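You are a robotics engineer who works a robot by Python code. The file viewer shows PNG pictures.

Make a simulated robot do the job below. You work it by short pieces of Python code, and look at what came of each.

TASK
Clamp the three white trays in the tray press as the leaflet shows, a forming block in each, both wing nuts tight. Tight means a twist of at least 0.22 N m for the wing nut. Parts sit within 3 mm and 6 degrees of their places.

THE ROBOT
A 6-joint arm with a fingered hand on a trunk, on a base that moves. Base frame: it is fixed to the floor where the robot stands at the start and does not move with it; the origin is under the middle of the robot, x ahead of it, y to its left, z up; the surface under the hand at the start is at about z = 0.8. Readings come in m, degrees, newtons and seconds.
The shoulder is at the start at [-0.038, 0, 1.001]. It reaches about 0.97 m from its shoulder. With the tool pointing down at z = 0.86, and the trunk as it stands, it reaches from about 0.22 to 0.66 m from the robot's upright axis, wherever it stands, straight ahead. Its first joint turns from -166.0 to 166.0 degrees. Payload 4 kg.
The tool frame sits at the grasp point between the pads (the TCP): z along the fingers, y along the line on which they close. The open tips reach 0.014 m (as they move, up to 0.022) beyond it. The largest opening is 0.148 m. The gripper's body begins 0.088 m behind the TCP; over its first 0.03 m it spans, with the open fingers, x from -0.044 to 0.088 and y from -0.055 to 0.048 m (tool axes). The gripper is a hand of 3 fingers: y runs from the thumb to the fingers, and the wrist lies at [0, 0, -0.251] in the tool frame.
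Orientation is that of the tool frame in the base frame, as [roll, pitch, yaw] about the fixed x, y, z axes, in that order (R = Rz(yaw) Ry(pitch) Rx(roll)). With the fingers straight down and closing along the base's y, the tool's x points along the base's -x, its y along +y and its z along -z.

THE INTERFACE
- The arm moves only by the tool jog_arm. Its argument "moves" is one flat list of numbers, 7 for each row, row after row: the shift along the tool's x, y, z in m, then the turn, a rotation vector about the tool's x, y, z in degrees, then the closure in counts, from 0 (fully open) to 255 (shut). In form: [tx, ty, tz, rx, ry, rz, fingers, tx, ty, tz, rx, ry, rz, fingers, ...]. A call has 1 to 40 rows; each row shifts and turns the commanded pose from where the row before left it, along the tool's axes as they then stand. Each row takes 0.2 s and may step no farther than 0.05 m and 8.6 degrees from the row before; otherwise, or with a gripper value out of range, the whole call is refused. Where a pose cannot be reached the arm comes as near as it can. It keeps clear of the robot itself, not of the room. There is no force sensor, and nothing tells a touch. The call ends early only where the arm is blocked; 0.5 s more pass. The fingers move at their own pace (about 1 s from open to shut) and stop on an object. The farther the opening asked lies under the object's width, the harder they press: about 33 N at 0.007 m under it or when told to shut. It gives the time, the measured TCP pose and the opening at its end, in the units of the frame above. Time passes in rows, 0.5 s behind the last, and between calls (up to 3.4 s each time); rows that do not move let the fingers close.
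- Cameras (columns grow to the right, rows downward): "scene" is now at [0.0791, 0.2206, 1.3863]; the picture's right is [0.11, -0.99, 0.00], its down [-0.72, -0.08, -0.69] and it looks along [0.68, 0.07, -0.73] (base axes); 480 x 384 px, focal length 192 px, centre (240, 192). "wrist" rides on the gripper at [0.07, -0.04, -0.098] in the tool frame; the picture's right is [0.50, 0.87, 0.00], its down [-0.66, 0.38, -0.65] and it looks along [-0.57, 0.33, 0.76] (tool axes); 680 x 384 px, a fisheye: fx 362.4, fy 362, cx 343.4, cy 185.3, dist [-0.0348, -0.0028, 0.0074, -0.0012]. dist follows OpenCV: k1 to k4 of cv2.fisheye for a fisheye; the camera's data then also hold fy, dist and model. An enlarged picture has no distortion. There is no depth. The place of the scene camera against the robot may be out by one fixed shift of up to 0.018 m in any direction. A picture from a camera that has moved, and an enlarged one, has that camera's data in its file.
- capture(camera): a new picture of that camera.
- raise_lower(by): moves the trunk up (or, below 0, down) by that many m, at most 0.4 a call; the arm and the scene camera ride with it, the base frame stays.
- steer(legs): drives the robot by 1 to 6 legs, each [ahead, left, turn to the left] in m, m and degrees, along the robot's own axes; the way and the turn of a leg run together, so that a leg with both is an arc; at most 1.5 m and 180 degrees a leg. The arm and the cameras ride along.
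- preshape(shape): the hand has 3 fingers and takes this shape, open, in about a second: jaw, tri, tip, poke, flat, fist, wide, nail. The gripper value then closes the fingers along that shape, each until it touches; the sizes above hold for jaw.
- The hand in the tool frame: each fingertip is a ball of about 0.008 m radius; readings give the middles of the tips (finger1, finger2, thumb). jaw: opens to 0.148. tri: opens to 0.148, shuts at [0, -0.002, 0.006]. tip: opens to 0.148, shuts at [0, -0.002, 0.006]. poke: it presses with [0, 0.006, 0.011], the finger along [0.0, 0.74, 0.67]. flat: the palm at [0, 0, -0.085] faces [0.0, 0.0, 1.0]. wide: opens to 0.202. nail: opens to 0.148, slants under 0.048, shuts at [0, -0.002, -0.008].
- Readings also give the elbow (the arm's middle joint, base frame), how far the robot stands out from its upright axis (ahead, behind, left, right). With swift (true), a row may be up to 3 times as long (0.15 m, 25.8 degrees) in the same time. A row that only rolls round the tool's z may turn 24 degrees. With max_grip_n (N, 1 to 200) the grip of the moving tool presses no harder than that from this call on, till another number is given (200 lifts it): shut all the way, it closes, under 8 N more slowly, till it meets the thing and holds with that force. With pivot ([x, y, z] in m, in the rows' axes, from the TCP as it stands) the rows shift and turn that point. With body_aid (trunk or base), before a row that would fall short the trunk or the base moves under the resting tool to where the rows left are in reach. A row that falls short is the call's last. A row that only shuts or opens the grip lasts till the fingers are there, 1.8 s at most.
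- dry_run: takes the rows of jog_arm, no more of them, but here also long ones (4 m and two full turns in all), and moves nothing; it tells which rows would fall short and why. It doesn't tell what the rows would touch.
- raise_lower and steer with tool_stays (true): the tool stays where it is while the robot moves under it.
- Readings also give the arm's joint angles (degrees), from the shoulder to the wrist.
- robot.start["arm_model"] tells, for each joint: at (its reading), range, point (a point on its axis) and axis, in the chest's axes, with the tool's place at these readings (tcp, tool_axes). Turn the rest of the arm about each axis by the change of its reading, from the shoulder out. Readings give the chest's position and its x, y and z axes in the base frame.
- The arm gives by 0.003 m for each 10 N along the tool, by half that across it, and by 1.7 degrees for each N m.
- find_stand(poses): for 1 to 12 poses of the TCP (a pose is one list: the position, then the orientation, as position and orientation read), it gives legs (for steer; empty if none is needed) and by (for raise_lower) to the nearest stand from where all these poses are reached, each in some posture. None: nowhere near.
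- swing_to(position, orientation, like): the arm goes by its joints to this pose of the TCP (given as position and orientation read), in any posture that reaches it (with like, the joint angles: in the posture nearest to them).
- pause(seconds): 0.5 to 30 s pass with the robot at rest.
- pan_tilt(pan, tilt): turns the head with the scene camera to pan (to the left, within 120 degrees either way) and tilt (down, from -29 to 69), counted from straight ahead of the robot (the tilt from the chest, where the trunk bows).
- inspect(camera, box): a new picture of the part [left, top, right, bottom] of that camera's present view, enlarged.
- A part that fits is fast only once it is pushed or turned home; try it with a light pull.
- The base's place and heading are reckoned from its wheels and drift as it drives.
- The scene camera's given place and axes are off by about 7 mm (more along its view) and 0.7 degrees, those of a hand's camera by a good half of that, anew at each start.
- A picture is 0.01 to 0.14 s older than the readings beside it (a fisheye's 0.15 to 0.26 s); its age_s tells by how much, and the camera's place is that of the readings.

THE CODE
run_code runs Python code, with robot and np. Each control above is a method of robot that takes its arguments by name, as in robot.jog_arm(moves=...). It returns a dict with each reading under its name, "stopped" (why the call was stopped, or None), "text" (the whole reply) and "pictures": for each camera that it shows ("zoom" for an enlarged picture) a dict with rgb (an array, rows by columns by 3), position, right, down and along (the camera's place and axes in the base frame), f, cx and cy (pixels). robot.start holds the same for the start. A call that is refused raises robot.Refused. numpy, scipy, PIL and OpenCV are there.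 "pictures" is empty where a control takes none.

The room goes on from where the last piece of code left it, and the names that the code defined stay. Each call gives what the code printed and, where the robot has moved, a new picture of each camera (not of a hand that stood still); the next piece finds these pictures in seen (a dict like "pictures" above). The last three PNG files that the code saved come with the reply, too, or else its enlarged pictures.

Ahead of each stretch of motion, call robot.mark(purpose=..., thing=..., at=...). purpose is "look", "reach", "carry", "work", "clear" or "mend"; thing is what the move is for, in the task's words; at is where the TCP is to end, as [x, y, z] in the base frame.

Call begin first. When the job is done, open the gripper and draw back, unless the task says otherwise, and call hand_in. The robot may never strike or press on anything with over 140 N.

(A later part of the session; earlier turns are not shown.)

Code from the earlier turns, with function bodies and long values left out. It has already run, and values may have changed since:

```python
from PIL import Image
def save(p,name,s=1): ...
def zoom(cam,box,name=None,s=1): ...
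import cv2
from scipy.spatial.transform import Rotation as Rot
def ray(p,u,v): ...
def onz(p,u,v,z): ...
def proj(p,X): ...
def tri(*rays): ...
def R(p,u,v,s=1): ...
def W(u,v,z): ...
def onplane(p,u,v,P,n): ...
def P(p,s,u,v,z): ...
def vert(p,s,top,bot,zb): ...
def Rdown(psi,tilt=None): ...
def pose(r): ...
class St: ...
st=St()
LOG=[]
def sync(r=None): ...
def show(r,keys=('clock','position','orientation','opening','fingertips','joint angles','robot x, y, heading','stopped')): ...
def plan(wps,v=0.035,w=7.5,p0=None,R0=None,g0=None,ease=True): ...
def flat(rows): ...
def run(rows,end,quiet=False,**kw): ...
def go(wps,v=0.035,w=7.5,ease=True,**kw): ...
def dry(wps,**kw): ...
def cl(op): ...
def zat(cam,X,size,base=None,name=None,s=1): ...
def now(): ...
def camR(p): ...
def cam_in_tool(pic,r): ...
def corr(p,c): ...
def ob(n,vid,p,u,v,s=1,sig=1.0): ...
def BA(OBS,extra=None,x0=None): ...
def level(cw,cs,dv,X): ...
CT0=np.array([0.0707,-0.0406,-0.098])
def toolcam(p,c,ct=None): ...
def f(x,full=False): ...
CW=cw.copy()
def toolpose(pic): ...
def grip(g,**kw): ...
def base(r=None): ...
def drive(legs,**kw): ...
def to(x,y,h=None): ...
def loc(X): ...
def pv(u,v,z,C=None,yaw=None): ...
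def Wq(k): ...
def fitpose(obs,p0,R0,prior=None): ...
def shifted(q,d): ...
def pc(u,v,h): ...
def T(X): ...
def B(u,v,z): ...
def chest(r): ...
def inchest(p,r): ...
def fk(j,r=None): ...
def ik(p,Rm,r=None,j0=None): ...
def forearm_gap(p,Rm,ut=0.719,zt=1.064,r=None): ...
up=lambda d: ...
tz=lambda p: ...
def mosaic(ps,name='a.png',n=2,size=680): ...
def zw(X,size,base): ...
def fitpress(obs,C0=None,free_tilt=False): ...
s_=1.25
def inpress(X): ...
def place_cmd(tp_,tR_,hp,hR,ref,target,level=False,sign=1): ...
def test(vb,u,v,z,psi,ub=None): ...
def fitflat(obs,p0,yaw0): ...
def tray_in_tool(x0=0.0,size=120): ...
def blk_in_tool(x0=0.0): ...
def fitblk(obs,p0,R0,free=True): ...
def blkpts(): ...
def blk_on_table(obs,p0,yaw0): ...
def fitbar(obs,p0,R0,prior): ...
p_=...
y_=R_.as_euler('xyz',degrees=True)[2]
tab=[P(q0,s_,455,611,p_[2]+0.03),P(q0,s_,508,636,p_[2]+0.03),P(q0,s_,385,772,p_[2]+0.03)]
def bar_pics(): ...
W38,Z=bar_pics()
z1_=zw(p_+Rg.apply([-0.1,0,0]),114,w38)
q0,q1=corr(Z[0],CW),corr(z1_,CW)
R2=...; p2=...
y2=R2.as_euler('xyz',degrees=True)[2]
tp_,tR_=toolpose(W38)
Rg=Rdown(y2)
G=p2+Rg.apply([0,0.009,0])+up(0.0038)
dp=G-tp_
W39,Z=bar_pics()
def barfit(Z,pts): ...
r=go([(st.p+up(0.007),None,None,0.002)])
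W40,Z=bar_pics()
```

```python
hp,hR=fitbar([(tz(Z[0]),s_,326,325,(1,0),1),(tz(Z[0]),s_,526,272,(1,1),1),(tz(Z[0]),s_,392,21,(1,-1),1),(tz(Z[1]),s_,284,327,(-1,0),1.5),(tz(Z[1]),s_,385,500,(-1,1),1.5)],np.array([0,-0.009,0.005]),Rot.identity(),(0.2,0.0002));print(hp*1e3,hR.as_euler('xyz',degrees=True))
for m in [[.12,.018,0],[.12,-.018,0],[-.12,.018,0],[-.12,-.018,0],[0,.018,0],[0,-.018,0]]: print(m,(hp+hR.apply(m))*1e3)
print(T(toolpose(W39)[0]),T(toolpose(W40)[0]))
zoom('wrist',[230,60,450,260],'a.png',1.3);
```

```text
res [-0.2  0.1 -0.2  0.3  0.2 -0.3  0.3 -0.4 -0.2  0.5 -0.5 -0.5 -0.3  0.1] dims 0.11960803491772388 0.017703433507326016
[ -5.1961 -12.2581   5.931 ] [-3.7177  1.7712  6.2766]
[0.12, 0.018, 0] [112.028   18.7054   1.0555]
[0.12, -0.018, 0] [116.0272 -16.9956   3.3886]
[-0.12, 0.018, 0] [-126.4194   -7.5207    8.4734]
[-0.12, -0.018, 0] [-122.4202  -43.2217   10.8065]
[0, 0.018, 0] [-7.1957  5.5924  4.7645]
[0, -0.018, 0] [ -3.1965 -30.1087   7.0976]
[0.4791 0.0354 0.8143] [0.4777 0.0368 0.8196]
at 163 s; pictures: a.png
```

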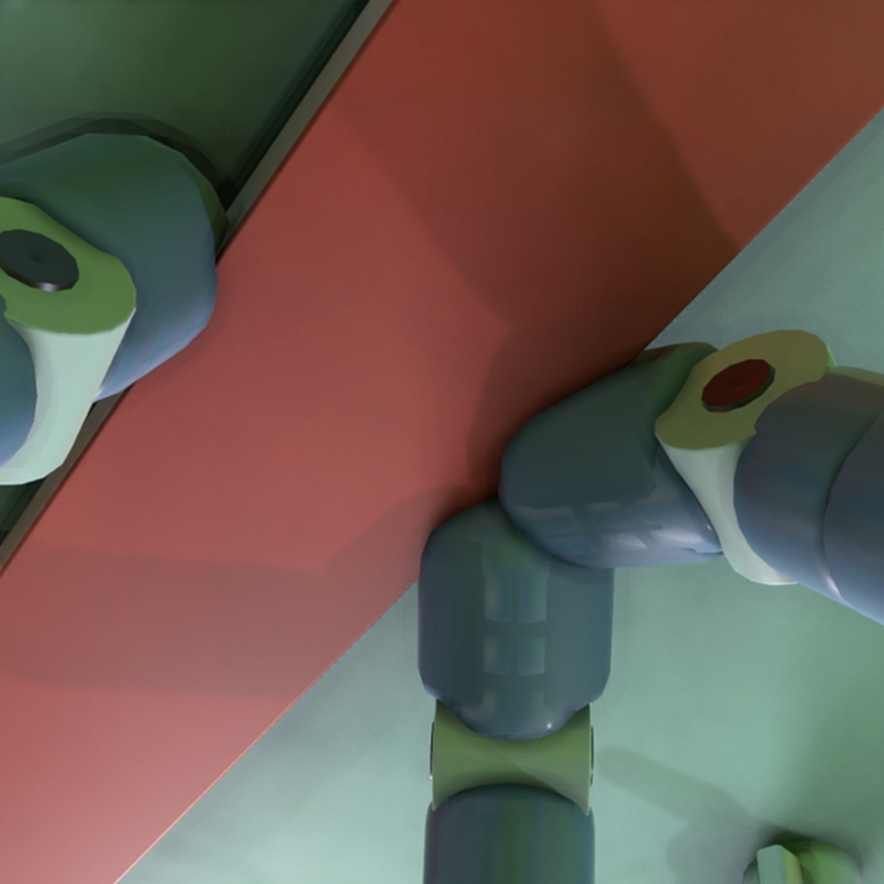

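```python
robot.mark(purpose='mend',thing='red bar',at=list(st.p-up(0.005)))
r=go([(st.p-up(0.0045),None,None,0.003)])
r=grip(cl(0.076),max_grip_n=4.5)
W41,Z=bar_pics()
```

```text
{'clock': 164.3, 'position': [0.4786, -0.0323, 0.817], 'orientation': [-179.7, 0.3, -14.5], 'opening': 0.0388, 'fingertips': [[0.0025, 0.0104, 0.0003], [-0.0074, 0.0101, -0.0005], [-0.0003, -0.0346, 0.0057]], 'joint angles': [34.5, 43.2, 0.0, 122.8, 12.3, 11.4, 58.6], 'robot x, y, heading': [0.1562, 0.1912, 0.5], 'stopped': None}
  err mm [-1.7  1.9 -0.2] deg [ 0.17  0.11 -0.14] 
{'clock': 165.9, 'position': [0.4786, -0.0322, 0.8166], 'orientation': [-179.8, 0.3, -14.5], 'opening': 0.0762, 'fingertips': [[0.0397, 0.0225, 0.0056], [-0.0388, 0.0235, 0.006], [0.0, -0.0456, 0.0055]], 'joint angles': [34.4, 43.2, 0.0, 122.9, 12.0, 11.3, 58.9], 'robot x, y, heading': [0.1562, 0.1912, 0.5], 'stopped': None}
  err mm [-1.7  2.  -0.6] deg [ 0.08  0.14 -0.14]
at 166 s; pictures: scene, wrist, a.png
```

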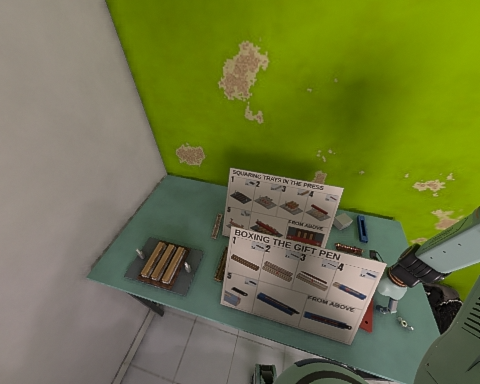

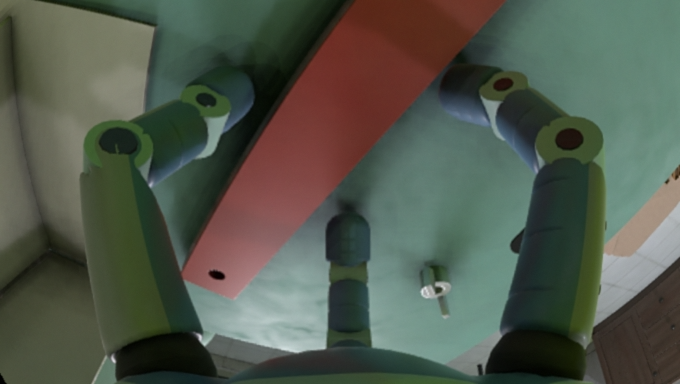

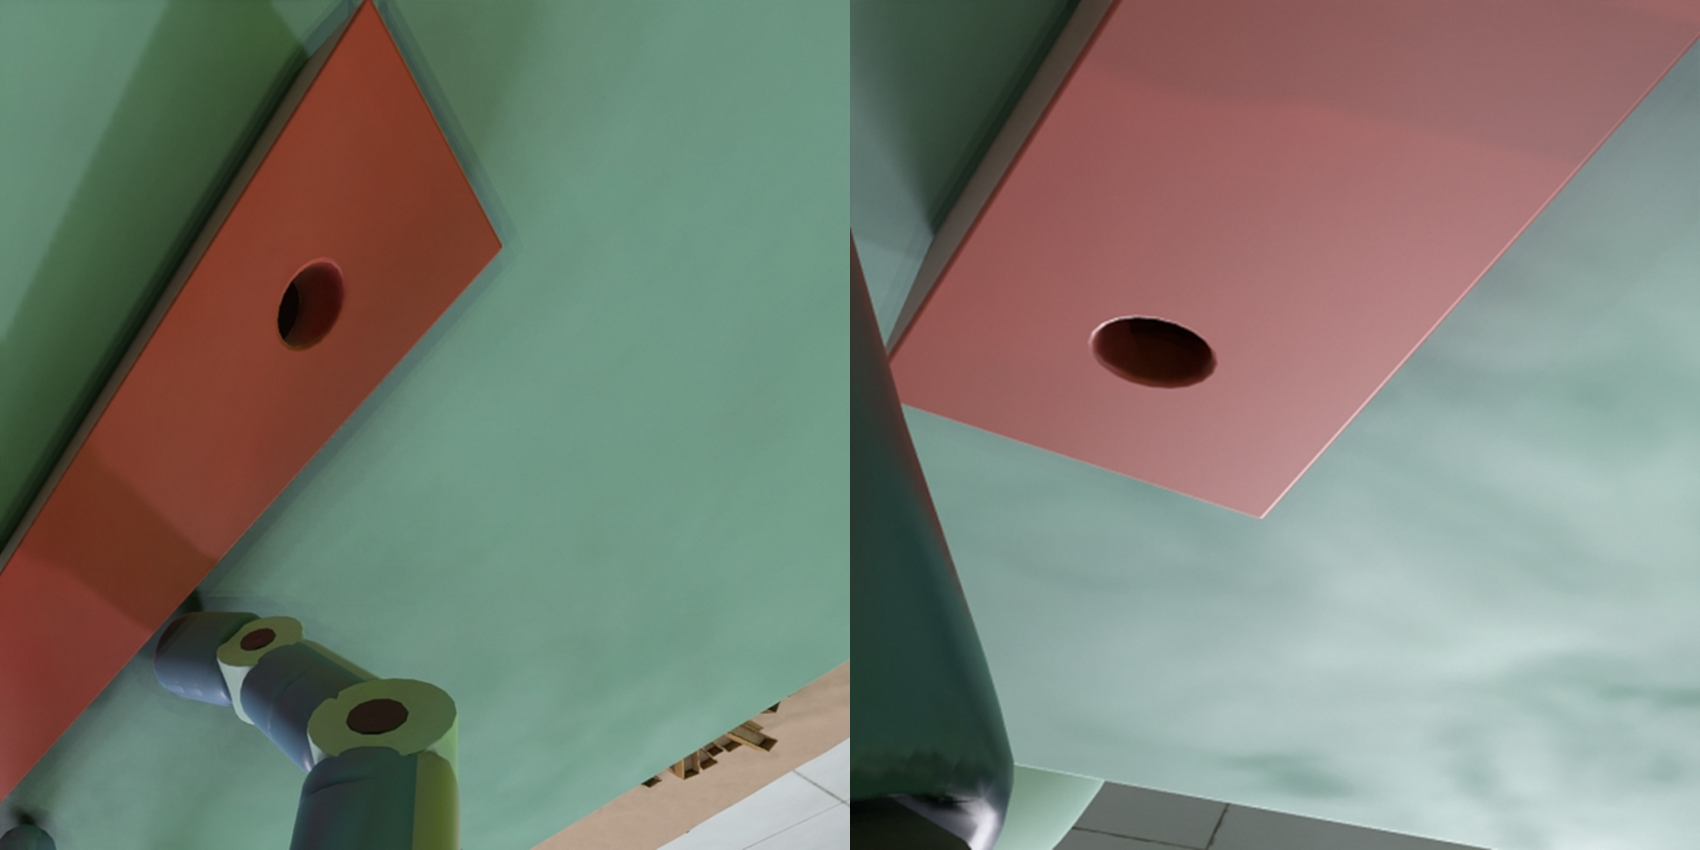

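```python
print(st.p, st.g)
mosaic(Z,size=850)
```

```text
<lambda> (p)
[ 0.4803 -0.0342  0.8172] 124.05405405405406
at 166 s; pictures: a.png
```

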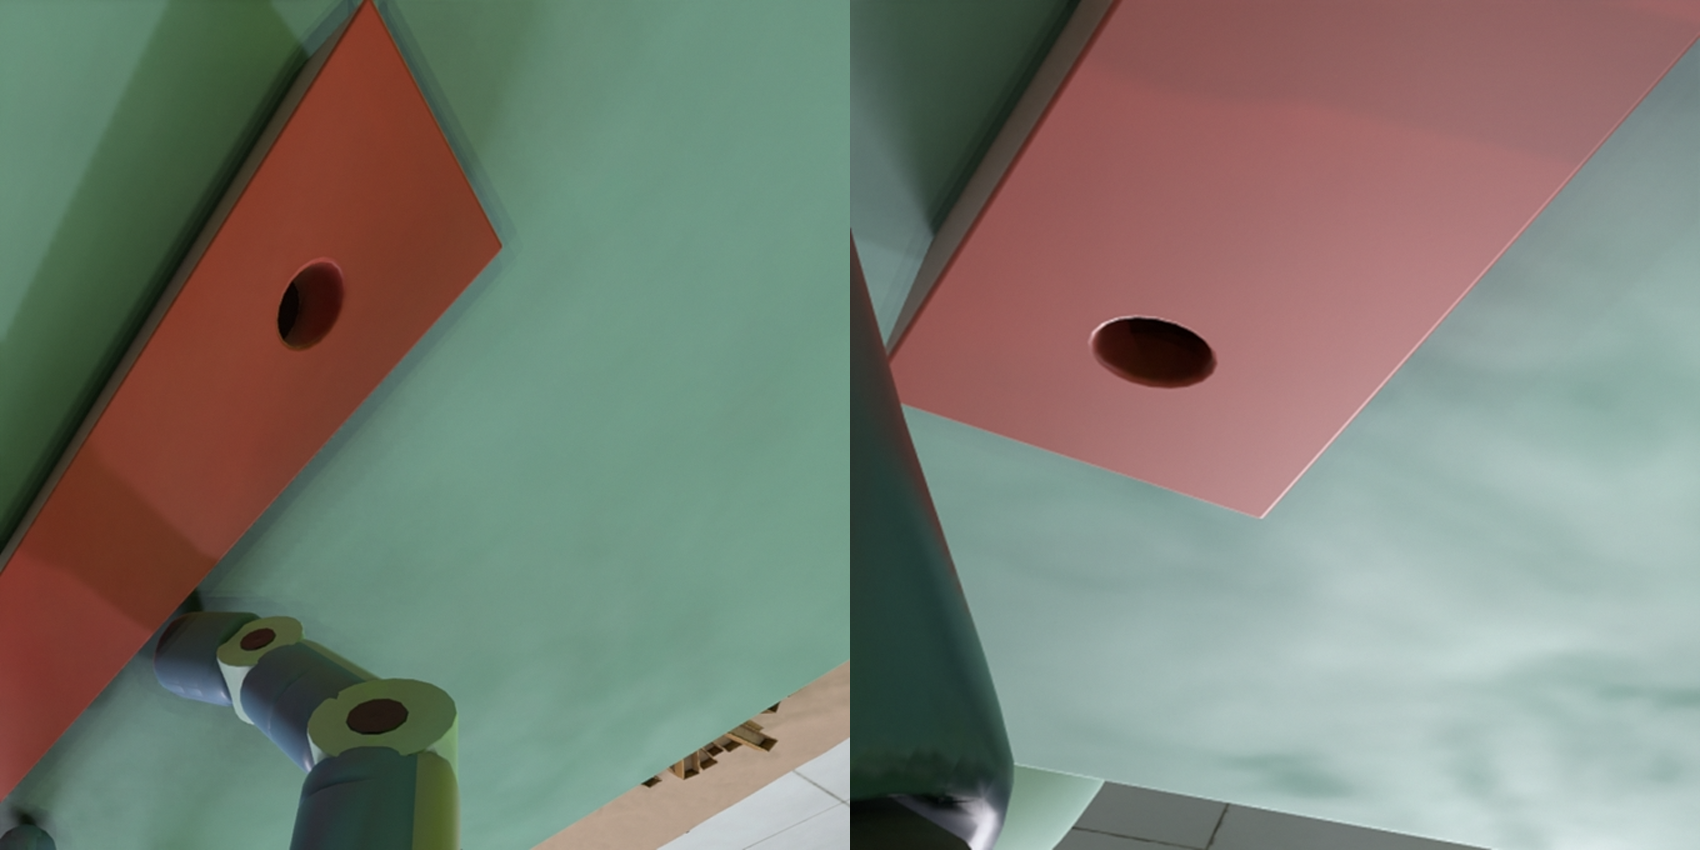

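```python
hp,hR=fitbar([(tz(Z[0]),s_,311,304,(1,0),1),(tz(Z[0]),s_,503,246,(1,1),1),(tz(Z[1]),s_,1153-850,352,(-1,0),1.5),(tz(Z[1]),s_,1262-850,519,(-1,1),1.5)],np.array([0,-0.009,0.005]),Rot.identity(),(0.02,0.0002));print(hp*1e3,hR.as_euler('xyz',degrees=True))
show(st.last)
print(st.last['text'])
Image.fromarray(W41['rgb'].astype(np.uint8)).resize((1360,768),Image.BICUBIC).save('b.png')
```

```text
res [ 0.1  0.1 -0.  -0.1 -0.  -0.1  0.   0.1 -0.1  0.   0.1  0.3] dims 0.11968903822634516 0.017804293655137676
[ -4.2646 -12.7198   6.2679] [0.0825 0.3012 4.8617]
{'clock': 165.9, 'position': [0.4786, -0.0322, 0.8166], 'orientation': [-179.8, 0.3, -14.5], 'opening': 0.0762, 'fingertips': [[0.0397, 0.0225, 0.0056], [-0.0388, 0.0235, 0.006], [0.0, -0.0456, 0.0055]], 'joint angles': [34.4, 43.2, 0.0, 122.9, 12.0, 11.3, 58.9], 'robot x, y, heading': [0.1562, 0.1912, 0.5], 'stopped': None}
clock: 165.9
position: [0.4786, -0.0322, 0.8166]
orientation: [-179.8, 0.3, -14.5]
opening: 0.0762
shape: jaw
fingertips: [[0.0397, 0.0225, 0.0056], [-0.0388, 0.0235, 0.006], [0.0, -0.0456, 0.0055]]
joint angles: [34.4, 43.2, 0.0, 122.9, 12.0, 11.3, 58.9]
elbow: [0.4018, 0.0333, 1.3993]
joints allow a turn about the tool's z of: [110.0, -230.0]
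trunk travel left (down, up): [-0.317, 0.0]
robot x, y, heading: [0.1562, 0.1912, 0.5]
stands out: [0.425, 0.26, 0.332, 0.289]
chest position: [0.1211, 0.1906, 1.1706]
chest axes: [[0.9977, 0.0096, -0.0677], [-0.0096, 1.0, 0.0], [0.0677, 0.0006, 0.9977]]
head pan, tilt: [6.2, 46.7]
at 166 s; pictures: b.png
```

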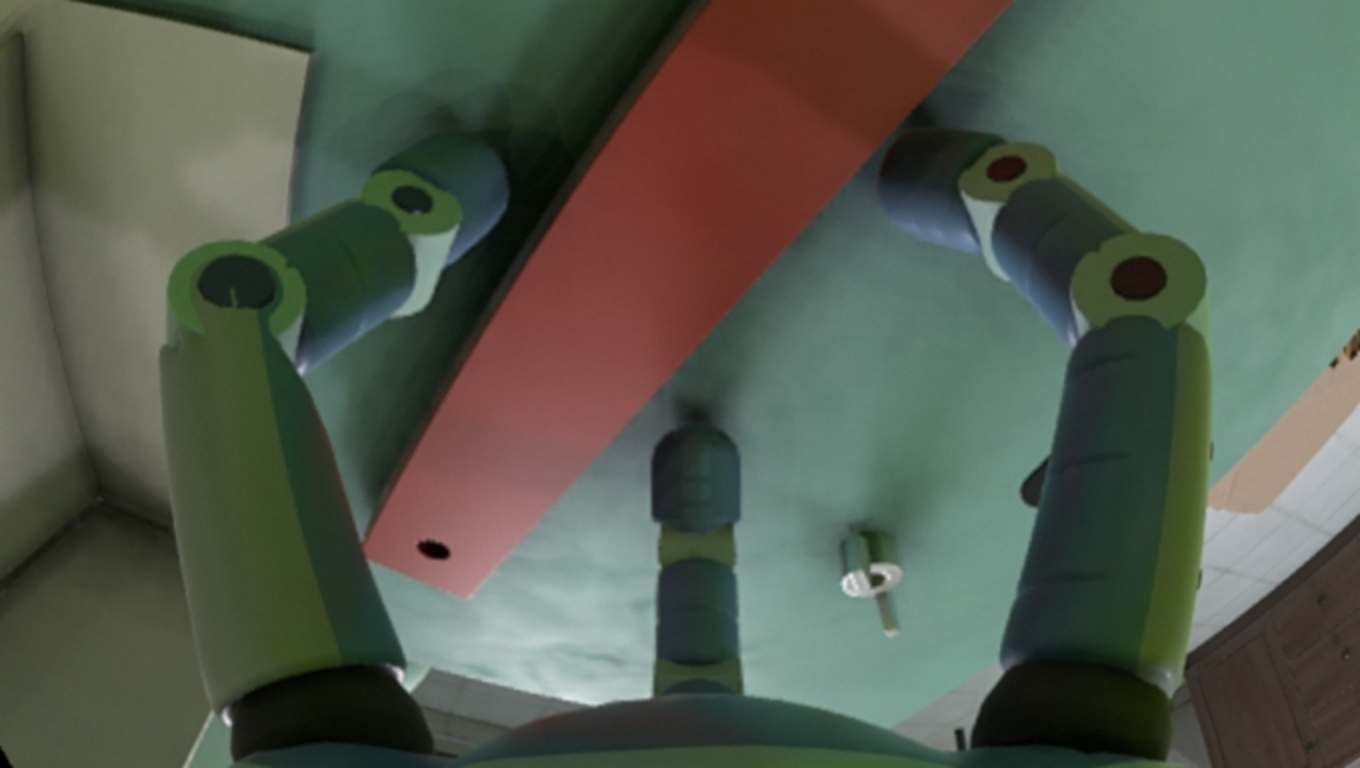

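```python
d=hp-hR.apply([0,-0.0088,0]); d[2]=hp[2]-0.0047
pn=st.p+st.R.apply(d); Rn=st.R*Rot.from_euler('z',4.86,degrees=True)
robot.mark(purpose='mend',thing='red bar',at=[float(x) for x in pn])
go([(pn,Rn,st.g)],v=0.004,w=3)
r=grip(255,max_grip_n=4.5)
r=robot.pause(seconds=0.5);st.last=r;show(r)
W42,Z=bar_pics()
Image.fromarray(W42['rgb'].astype(np.uint8)).resize((1360,768),Image.BICUBIC).save('b.png')
```

```text
{'clock': 166.8, 'position': [0.4751, -0.0297, 0.8159], 'orientation': [-179.8, 0.1, -19.1], 'opening': 0.0757, 'fingertips': [[0.0397, 0.0225, 0.0056], [-0.0404, 0.0239, 0.0057], [0.0, -0.0456, 0.0055]], 'joint angles': [34.2, 43.1, 0.0, 123.9, 13.1, 10.3, 62.7], 'robot x, y, heading': [0.1562, 0.1912, 0.5], 'stopped': None}
  err mm [-1.4 -0.6  0.3] deg [ 0.03 -0.07  0.12] 
{'clock': 168.5, 'position': [0.4764, -0.0304, 0.8174], 'orientation': [-179.8, 0.0, -19.1], 'opening': 0.0454, 'fingertips': [[0.0255, 0.0142, 0.0067], [-0.0255, 0.0148, 0.0062], [-0.0005, -0.0351, 0.0056]], 'joint angles': [34.2, 43.0, 0.0, 123.9, 13.0, 10.3, 62.7], 'robot x, y, heading': [0.1562, 0.1912, 0.5], 'stopped': None}
  err mm [-0.1 -1.3  1.8] deg [-0.   -0.17  0.12] 
{'clock': 169.0, 'position': [0.4764, -0.0305, 0.8176], 'orientation': [-179.9, 0.0, -19.1], 'opening': 0.044, 'fingertips': [[0.0226, 0.0136, 0.0075], [-0.0255, 0.0148, 0.0062], [-0.0005, -0.0351, 0.0056]], 'joint angles': [34.2, 42.9, 0.0, 124.0, 13.0, 10.2, 62.8], 'robot x, y, heading': [0.1562, 0.1912, 0.5], 'stopped': None}
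at 169 s; pictures: scene, wrist, a.png, b.png
```

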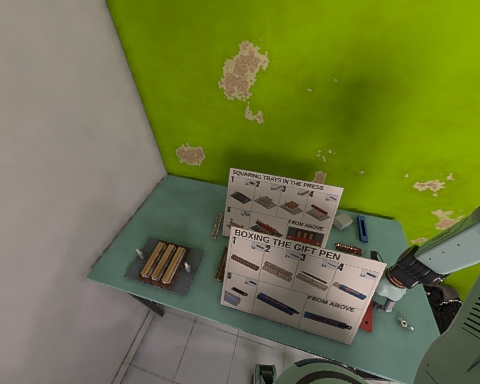

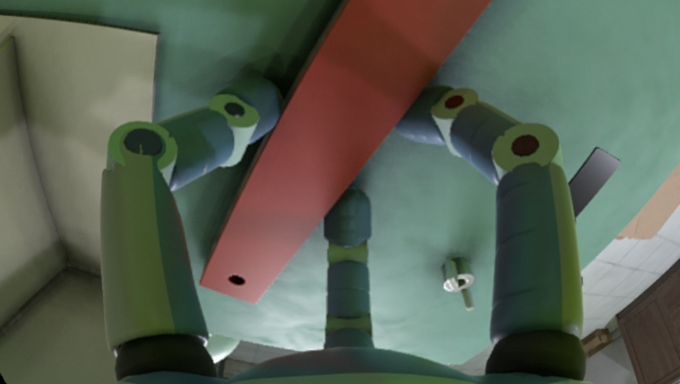

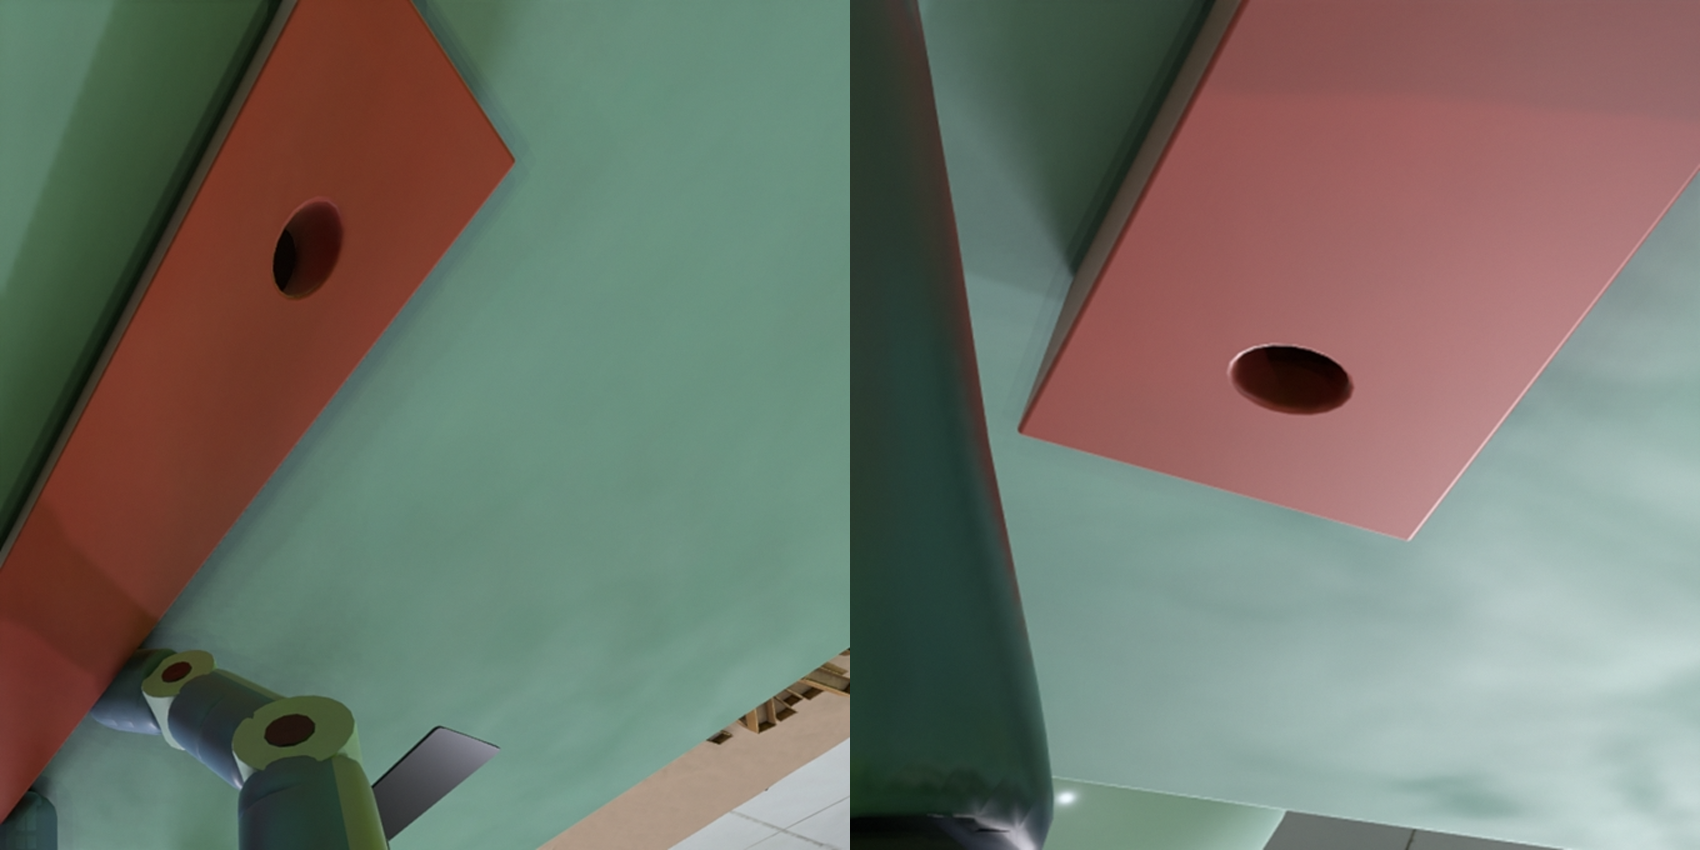

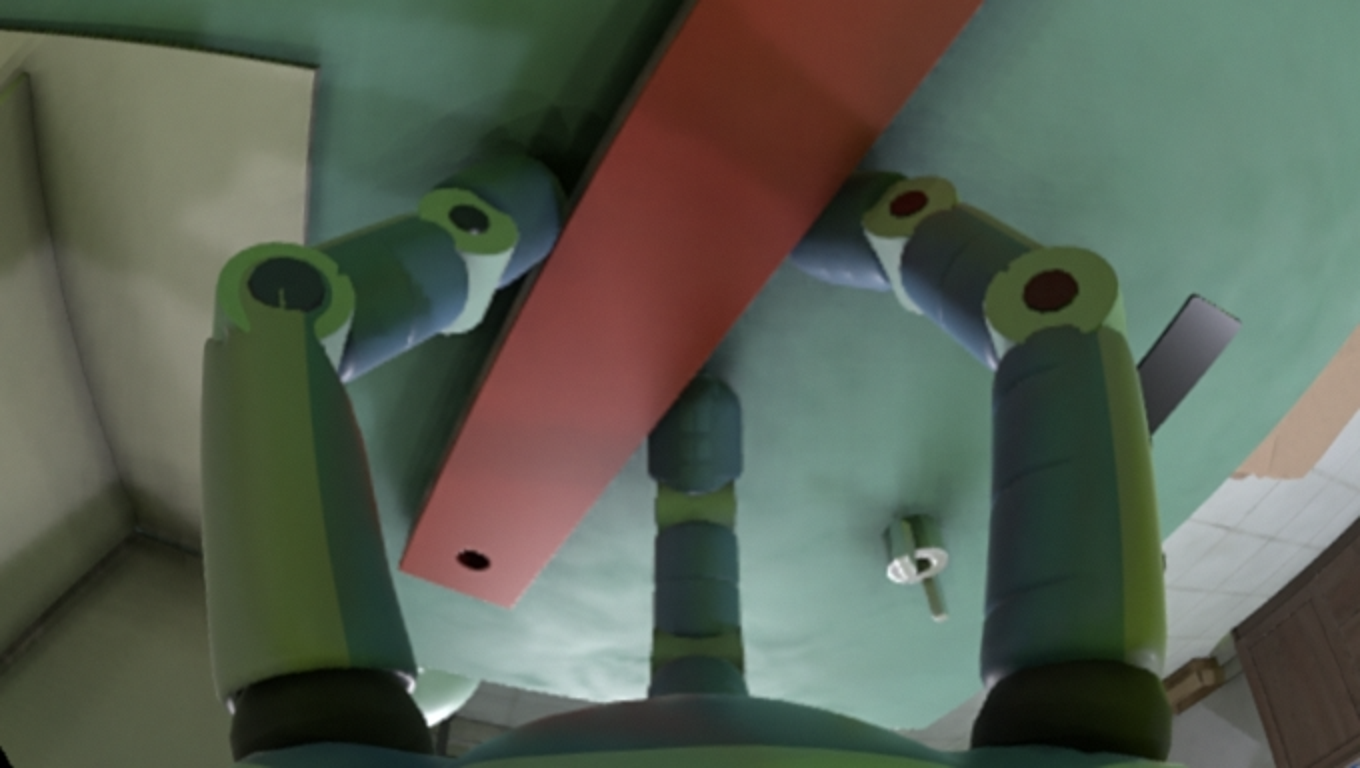

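```python
hp,hR=barfit(Z,[(308,249),(515,160),(1291,379),(1019,431),(1409,541)])
pn=st.p+up(0.02)
robot.mark(purpose='carry',thing='red bar',at=[float(x) for x in pn])
go([(st.p+up(0.006),None,255,0.002),(pn,None,255,0.005)])
W43,Z=bar_pics()
Image.fromarray(W43['rgb'].astype(np.uint8)).resize((1360,768),Image.BICUBIC).save('b.png')
```

```text
res [-0.3 -0.1  0.2  0.1  0.1 -0.5 -0.1  0.3  0.   0.2 -0.4 -0.4 -0.2  0. ] dims 0.1196231571728697 0.017712128376740445
[-0.9765 -9.8334  6.0285] [-0.4335  0.0935  0.1953]
{'clock': 170.9, 'position': [0.475, -0.0296, 0.8356], 'orientation': [-179.8, 0.2, -19.1], 'opening': 0.0281, 'fingertips': [[0.0059, 0.0042, 0.0052], [-0.0171, 0.0103, 0.0059], [0.0003, -0.0286, 0.0045]], 'joint angles': [34.3, 40.0, 0.0, 124.8, 10.8, 12.6, 64.8], 'robot x, y, heading': [0.1562, 0.1912, 0.5], 'stopped': None}
  err mm [-1.5 -0.5 -0. ] deg [0.06 0.02 0.12]
at 172 s; pictures: scene, wrist, a.png, b.png
```

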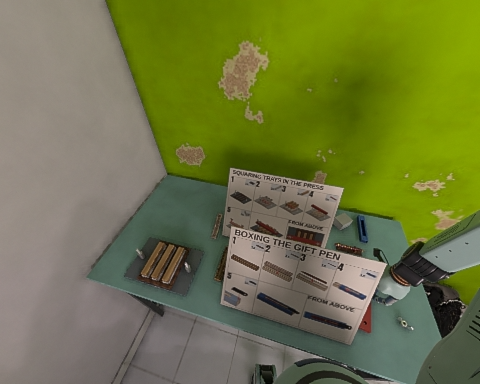

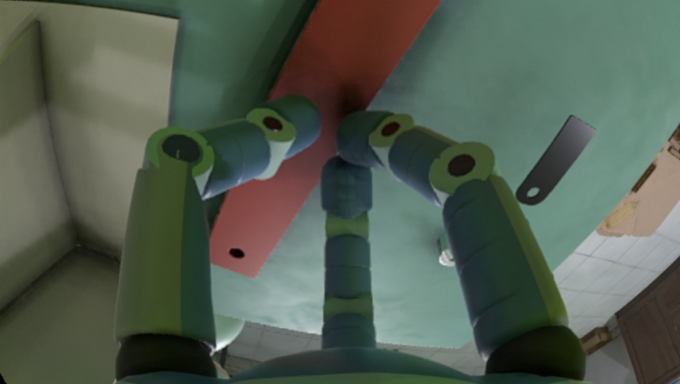

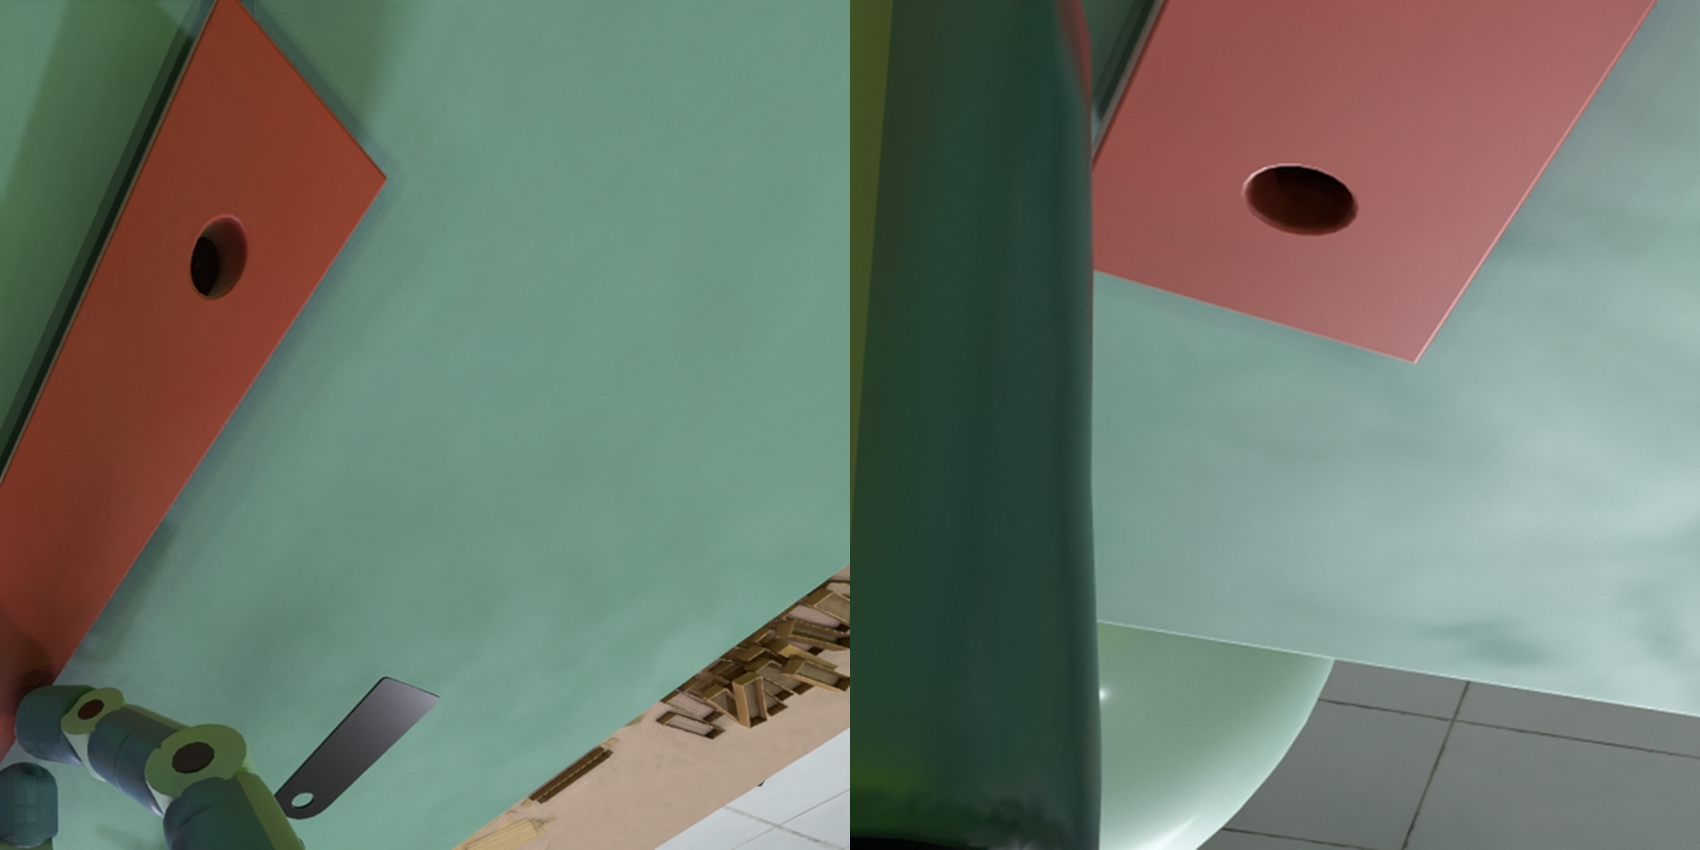

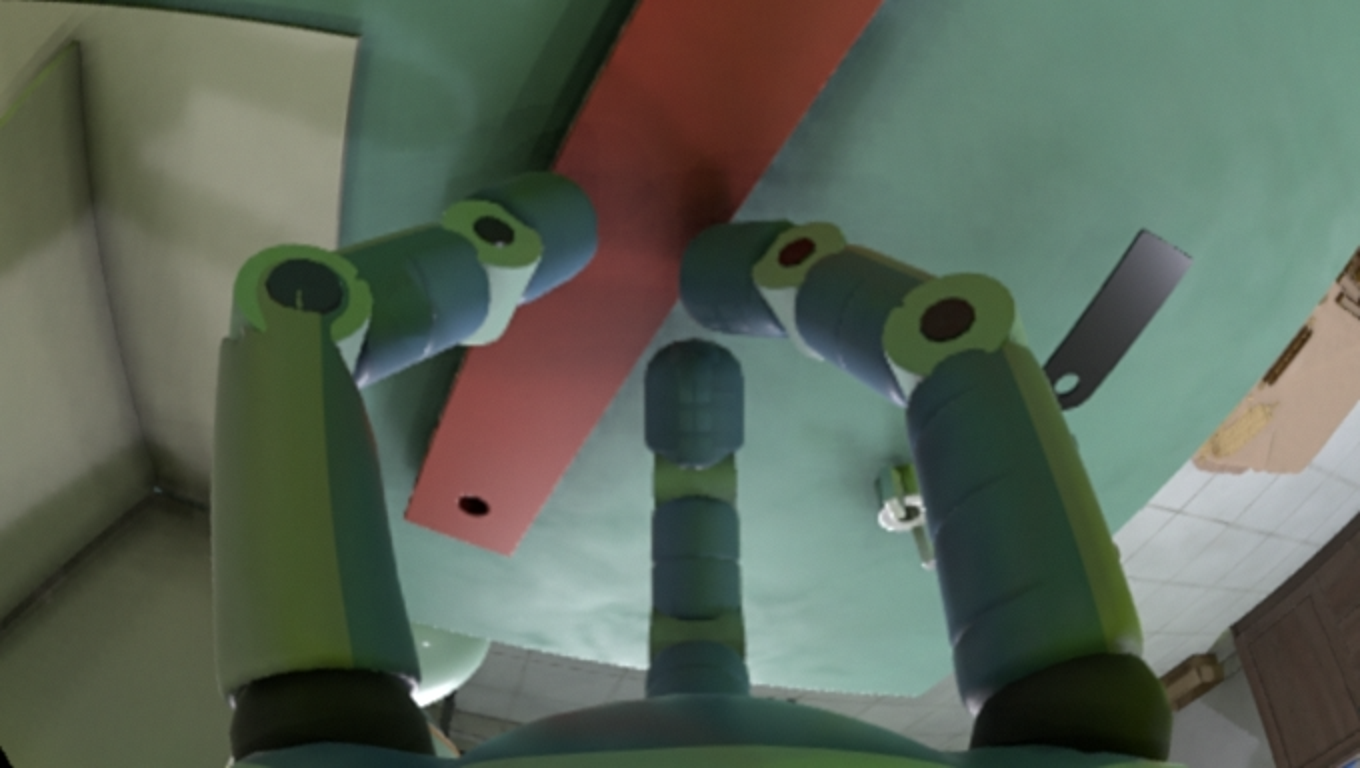

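```python
for r in LOG:
    print(r['clock'],np.round(r['position'],4),np.round(r['orientation'],1),r['opening'],np.round(np.array(r['fingertips'])*1e3,1).tolist())
print(CW,CT0)
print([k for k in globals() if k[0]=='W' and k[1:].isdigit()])
```

```text
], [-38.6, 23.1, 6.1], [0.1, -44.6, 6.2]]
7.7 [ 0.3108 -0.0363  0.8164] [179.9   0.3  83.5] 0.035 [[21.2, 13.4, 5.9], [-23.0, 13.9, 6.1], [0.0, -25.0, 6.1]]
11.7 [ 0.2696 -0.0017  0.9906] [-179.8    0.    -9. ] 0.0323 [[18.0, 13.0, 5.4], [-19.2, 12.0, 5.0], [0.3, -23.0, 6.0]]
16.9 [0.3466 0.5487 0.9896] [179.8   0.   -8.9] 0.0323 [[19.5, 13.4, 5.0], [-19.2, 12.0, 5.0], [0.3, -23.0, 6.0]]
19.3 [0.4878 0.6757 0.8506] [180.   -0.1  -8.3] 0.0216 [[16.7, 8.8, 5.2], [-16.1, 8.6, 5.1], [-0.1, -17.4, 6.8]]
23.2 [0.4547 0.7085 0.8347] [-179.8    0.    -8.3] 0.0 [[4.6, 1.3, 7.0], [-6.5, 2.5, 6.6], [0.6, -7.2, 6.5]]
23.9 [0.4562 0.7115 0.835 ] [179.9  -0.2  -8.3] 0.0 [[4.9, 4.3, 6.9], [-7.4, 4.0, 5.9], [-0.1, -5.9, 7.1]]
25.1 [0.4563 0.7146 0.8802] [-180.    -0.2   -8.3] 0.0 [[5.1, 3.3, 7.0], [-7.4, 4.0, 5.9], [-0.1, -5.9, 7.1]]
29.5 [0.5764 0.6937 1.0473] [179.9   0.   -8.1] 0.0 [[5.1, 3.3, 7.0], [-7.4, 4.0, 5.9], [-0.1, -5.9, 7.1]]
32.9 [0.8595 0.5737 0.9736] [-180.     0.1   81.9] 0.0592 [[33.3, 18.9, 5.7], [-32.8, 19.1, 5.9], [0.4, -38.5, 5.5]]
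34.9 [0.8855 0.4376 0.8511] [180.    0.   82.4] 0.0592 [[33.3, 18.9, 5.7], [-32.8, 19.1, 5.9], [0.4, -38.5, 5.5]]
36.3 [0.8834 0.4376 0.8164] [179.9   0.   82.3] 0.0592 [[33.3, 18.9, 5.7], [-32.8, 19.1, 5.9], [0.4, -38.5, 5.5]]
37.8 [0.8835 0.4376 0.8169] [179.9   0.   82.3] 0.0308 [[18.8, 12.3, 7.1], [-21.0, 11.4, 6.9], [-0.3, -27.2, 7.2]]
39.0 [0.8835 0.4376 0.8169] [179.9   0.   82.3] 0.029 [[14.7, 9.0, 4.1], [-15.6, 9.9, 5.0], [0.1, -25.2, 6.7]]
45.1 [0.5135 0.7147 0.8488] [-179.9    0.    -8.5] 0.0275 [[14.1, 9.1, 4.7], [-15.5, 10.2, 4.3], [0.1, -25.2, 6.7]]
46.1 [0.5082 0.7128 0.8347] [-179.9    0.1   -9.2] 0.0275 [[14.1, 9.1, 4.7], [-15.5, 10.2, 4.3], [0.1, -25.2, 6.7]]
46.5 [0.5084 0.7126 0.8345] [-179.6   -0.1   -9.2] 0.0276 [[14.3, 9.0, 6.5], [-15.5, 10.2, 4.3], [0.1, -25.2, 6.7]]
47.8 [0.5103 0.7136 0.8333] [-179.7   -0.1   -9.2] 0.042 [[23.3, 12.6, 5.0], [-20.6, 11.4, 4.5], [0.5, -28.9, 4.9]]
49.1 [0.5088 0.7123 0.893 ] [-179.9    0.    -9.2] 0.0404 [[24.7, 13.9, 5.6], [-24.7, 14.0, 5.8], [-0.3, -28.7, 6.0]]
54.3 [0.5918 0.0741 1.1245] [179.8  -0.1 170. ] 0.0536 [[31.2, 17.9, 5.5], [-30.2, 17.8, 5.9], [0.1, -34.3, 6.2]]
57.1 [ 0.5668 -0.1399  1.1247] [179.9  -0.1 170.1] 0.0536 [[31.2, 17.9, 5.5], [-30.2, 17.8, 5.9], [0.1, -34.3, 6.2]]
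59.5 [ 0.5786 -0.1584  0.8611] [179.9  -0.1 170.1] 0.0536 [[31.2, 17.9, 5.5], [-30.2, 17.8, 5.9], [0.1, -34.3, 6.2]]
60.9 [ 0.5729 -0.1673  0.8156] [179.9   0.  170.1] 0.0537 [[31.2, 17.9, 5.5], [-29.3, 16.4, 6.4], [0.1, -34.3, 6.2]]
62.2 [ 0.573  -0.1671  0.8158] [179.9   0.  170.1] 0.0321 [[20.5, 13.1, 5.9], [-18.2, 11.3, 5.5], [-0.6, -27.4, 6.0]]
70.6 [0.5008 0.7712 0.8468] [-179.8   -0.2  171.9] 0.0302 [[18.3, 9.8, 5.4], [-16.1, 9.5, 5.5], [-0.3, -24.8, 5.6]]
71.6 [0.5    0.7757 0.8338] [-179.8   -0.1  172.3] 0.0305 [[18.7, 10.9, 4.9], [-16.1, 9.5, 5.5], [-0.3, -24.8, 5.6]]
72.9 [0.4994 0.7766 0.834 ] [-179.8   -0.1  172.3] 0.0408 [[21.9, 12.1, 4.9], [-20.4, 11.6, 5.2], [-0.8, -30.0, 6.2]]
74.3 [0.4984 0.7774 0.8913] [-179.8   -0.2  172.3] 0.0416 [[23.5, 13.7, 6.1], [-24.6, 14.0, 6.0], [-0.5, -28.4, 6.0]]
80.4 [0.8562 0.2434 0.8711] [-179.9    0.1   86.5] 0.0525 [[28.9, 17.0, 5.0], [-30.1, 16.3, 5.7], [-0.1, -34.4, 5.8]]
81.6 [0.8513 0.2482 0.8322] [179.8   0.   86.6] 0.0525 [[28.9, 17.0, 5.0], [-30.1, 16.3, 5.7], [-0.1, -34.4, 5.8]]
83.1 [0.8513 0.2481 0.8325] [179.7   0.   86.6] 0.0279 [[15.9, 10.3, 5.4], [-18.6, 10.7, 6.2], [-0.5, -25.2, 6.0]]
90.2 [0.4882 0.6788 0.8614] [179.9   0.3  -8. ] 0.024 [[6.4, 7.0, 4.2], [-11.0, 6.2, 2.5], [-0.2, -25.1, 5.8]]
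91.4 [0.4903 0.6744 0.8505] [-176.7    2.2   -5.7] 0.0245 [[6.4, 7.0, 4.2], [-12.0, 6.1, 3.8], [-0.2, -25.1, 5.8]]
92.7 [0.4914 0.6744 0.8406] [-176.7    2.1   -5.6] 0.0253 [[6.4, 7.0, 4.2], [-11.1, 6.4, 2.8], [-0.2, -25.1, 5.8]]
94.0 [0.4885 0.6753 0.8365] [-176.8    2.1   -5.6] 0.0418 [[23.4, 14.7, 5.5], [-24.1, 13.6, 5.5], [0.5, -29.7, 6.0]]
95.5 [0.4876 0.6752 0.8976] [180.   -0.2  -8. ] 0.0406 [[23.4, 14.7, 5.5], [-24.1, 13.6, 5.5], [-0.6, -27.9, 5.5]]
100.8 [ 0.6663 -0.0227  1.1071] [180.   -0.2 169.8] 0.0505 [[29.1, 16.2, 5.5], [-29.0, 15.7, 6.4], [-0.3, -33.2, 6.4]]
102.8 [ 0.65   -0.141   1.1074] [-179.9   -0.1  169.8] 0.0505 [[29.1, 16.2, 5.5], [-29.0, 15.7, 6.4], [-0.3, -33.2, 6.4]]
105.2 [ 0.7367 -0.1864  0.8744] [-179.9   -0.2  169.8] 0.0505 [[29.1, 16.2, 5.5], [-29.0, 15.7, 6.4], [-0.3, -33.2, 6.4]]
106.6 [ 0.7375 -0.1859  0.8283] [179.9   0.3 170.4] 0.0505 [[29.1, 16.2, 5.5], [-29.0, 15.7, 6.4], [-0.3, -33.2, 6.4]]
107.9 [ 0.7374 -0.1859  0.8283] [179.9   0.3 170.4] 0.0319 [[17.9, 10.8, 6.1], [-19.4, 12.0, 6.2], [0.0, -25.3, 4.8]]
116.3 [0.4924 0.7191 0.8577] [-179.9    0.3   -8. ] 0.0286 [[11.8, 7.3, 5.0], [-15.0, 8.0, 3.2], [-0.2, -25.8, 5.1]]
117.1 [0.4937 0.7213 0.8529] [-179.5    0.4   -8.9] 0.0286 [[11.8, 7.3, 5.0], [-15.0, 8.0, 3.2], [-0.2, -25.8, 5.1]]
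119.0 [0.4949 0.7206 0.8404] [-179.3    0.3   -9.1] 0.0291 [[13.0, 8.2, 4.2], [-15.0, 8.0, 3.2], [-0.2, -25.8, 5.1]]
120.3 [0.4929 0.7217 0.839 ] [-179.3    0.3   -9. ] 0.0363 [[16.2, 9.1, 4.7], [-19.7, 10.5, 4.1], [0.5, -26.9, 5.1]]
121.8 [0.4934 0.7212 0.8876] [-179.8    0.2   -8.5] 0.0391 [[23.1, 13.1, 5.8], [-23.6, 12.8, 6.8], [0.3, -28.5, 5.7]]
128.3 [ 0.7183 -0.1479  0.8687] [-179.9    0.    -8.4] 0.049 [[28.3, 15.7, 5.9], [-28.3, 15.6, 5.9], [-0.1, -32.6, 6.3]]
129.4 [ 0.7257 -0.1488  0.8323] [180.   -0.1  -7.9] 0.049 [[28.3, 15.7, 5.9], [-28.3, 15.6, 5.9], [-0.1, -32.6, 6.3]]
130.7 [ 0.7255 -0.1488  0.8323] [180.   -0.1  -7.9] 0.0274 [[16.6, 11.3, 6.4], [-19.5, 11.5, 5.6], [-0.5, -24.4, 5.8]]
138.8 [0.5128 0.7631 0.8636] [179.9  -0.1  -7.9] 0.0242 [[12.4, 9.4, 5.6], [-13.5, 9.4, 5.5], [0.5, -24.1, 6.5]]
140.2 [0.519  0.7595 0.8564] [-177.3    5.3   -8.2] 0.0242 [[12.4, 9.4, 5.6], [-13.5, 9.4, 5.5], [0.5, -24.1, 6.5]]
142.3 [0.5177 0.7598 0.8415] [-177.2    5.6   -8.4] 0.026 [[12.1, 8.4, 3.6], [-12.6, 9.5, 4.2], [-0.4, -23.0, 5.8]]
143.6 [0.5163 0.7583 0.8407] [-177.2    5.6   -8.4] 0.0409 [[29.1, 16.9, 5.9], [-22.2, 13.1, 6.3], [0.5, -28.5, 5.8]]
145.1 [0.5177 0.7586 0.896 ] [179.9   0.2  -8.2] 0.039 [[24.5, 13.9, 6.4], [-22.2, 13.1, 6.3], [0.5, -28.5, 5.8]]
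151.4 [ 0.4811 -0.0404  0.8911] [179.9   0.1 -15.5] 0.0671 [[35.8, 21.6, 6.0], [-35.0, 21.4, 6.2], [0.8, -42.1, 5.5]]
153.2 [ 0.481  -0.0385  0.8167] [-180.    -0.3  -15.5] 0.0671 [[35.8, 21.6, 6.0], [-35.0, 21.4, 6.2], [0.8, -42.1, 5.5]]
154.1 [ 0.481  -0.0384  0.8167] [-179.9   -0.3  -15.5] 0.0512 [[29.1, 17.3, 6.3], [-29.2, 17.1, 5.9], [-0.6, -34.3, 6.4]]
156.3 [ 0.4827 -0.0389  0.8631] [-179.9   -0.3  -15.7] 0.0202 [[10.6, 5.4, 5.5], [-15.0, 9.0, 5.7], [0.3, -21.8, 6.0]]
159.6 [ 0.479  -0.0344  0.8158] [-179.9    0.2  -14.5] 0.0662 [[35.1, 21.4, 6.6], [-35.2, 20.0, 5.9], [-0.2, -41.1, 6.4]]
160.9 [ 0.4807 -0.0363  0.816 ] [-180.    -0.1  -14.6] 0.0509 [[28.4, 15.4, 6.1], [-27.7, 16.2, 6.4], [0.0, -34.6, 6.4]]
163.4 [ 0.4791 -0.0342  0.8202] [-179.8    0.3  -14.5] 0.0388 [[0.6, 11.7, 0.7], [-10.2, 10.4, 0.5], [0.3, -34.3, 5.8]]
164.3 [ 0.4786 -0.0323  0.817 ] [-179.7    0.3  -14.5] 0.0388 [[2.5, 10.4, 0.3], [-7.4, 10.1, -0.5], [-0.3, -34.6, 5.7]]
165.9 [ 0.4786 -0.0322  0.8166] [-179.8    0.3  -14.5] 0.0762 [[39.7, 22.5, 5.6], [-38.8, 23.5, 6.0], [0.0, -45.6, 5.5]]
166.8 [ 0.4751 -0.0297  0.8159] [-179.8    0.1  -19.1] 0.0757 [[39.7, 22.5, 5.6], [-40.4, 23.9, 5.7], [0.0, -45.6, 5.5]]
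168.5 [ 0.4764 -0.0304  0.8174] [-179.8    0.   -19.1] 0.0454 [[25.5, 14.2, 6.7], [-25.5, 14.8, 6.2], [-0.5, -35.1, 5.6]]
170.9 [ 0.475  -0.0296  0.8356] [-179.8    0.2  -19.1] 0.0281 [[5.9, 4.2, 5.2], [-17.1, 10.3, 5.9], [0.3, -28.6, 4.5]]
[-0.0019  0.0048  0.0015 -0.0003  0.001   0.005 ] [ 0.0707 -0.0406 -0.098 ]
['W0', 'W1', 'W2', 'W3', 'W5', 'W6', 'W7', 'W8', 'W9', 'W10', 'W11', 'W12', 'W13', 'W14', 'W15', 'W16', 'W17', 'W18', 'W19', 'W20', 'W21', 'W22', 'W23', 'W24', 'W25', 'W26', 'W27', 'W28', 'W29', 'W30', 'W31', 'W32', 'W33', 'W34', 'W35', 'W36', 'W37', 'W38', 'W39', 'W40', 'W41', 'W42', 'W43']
at 172 s; pictures: none, as the robot has not moved
```

```python
rc=robot.capture(camera='wrist');print(rc['text'][:600])
Wn=rc['pictures']['wrist'];wt=tz(Wn)
q=zw([0,-0.003,0.004],114,wt);qt=tz(q)
def overlay(q,tips,S=1000,extra=(),a=0.008):
    im=cv2.resize(q['rgb'].astype(np.uint8),(S,int(S*q['rgb'].shape[0]/q['rgb'].shape[1])),interpolation=cv2.INTER_CUBIC);s=S/q['rgb'].shape[1]
    im=np.clip(255*(im/255.)**0.7,0,255).astype(np.uint8).copy()
    o=np.array(q['position'])
    for t in tips:
        t=np.array(t);d=t-o;L=np.linalg.norm(d);d/=L;e1=np.cross(d,[0,0,1]);e1/=np.linalg.norm(e1);e2=np.cross(d,e1)
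        pts=np.array([proj(q,t+a*(np.cos(k)*e1+np.sin(k)*e2))[0]*s for k in np.linspace(0,2*np.pi,40)])
        cv2.polylines(im,[pts.astype(np.int32)],True,(255,255,0),1)
        for dz in (0,0.008,0.014):
            cv2.circle(im,tuple(int(x) for x in proj(q,t+[0,0,dz])[0]*s),2,(255,255,0) if dz==0 else (0,255,255),-1)
    return im
tips=rc.get('fingertips') or st.last['fingertips'];print(tips)
Image.fromarray(overlay(qt,tips)).save('a.png')
w=tz(W41);Image.fromarray(overlay(w,[[0.0397,0.0225,0.0056],[-0.0388,0.0235,0.006],[0.0,-0.0456,0.0055]],S=2040)[100:900,450:1700]).save('b.png')
w=tz(W42);Image.fromarray(overlay(w,[[0.0226,0.0136,0.0075],[-0.0255,0.0148,0.0062],[-0.0005,-0.0351,0.0056]],S=2040)[100:900,450:1700]).save('c.png')
hp2,hR2=fitbar([(tz(Z[0]),s_,218,256,(1,0),1),(tz(Z[0]),s_,386,178,(1,1),1),(tz(Z[1]),s_,1300-850,199,(-1,0),1.5),(tz(Z[1]),s_,1415-850,362,(-1,1),1.5)],np.array([0,-0.009,0.025]),Rot.identity(),(0.02,0.0002));print(hp2*1e3,hR2.as_euler('xyz',degrees=True))
```

```text
taken
[[0.0059, 0.0042, 0.0052], [-0.0171, 0.0103, 0.0059], [0.0003, -0.0286, 0.0045]]
res [ 0.2  0.3 -0.1 -0.2 -0.2 -0.2  0.2  0.2 -0.2 -0.   0.2  0.2] dims 0.11966554037422127 0.017792367011037966
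[ -3.4406 -15.0695  25.018 ] [ 0.1851  0.2213 -1.081 ]
at 172 s; pictures: a.png, b.png, c.png
```

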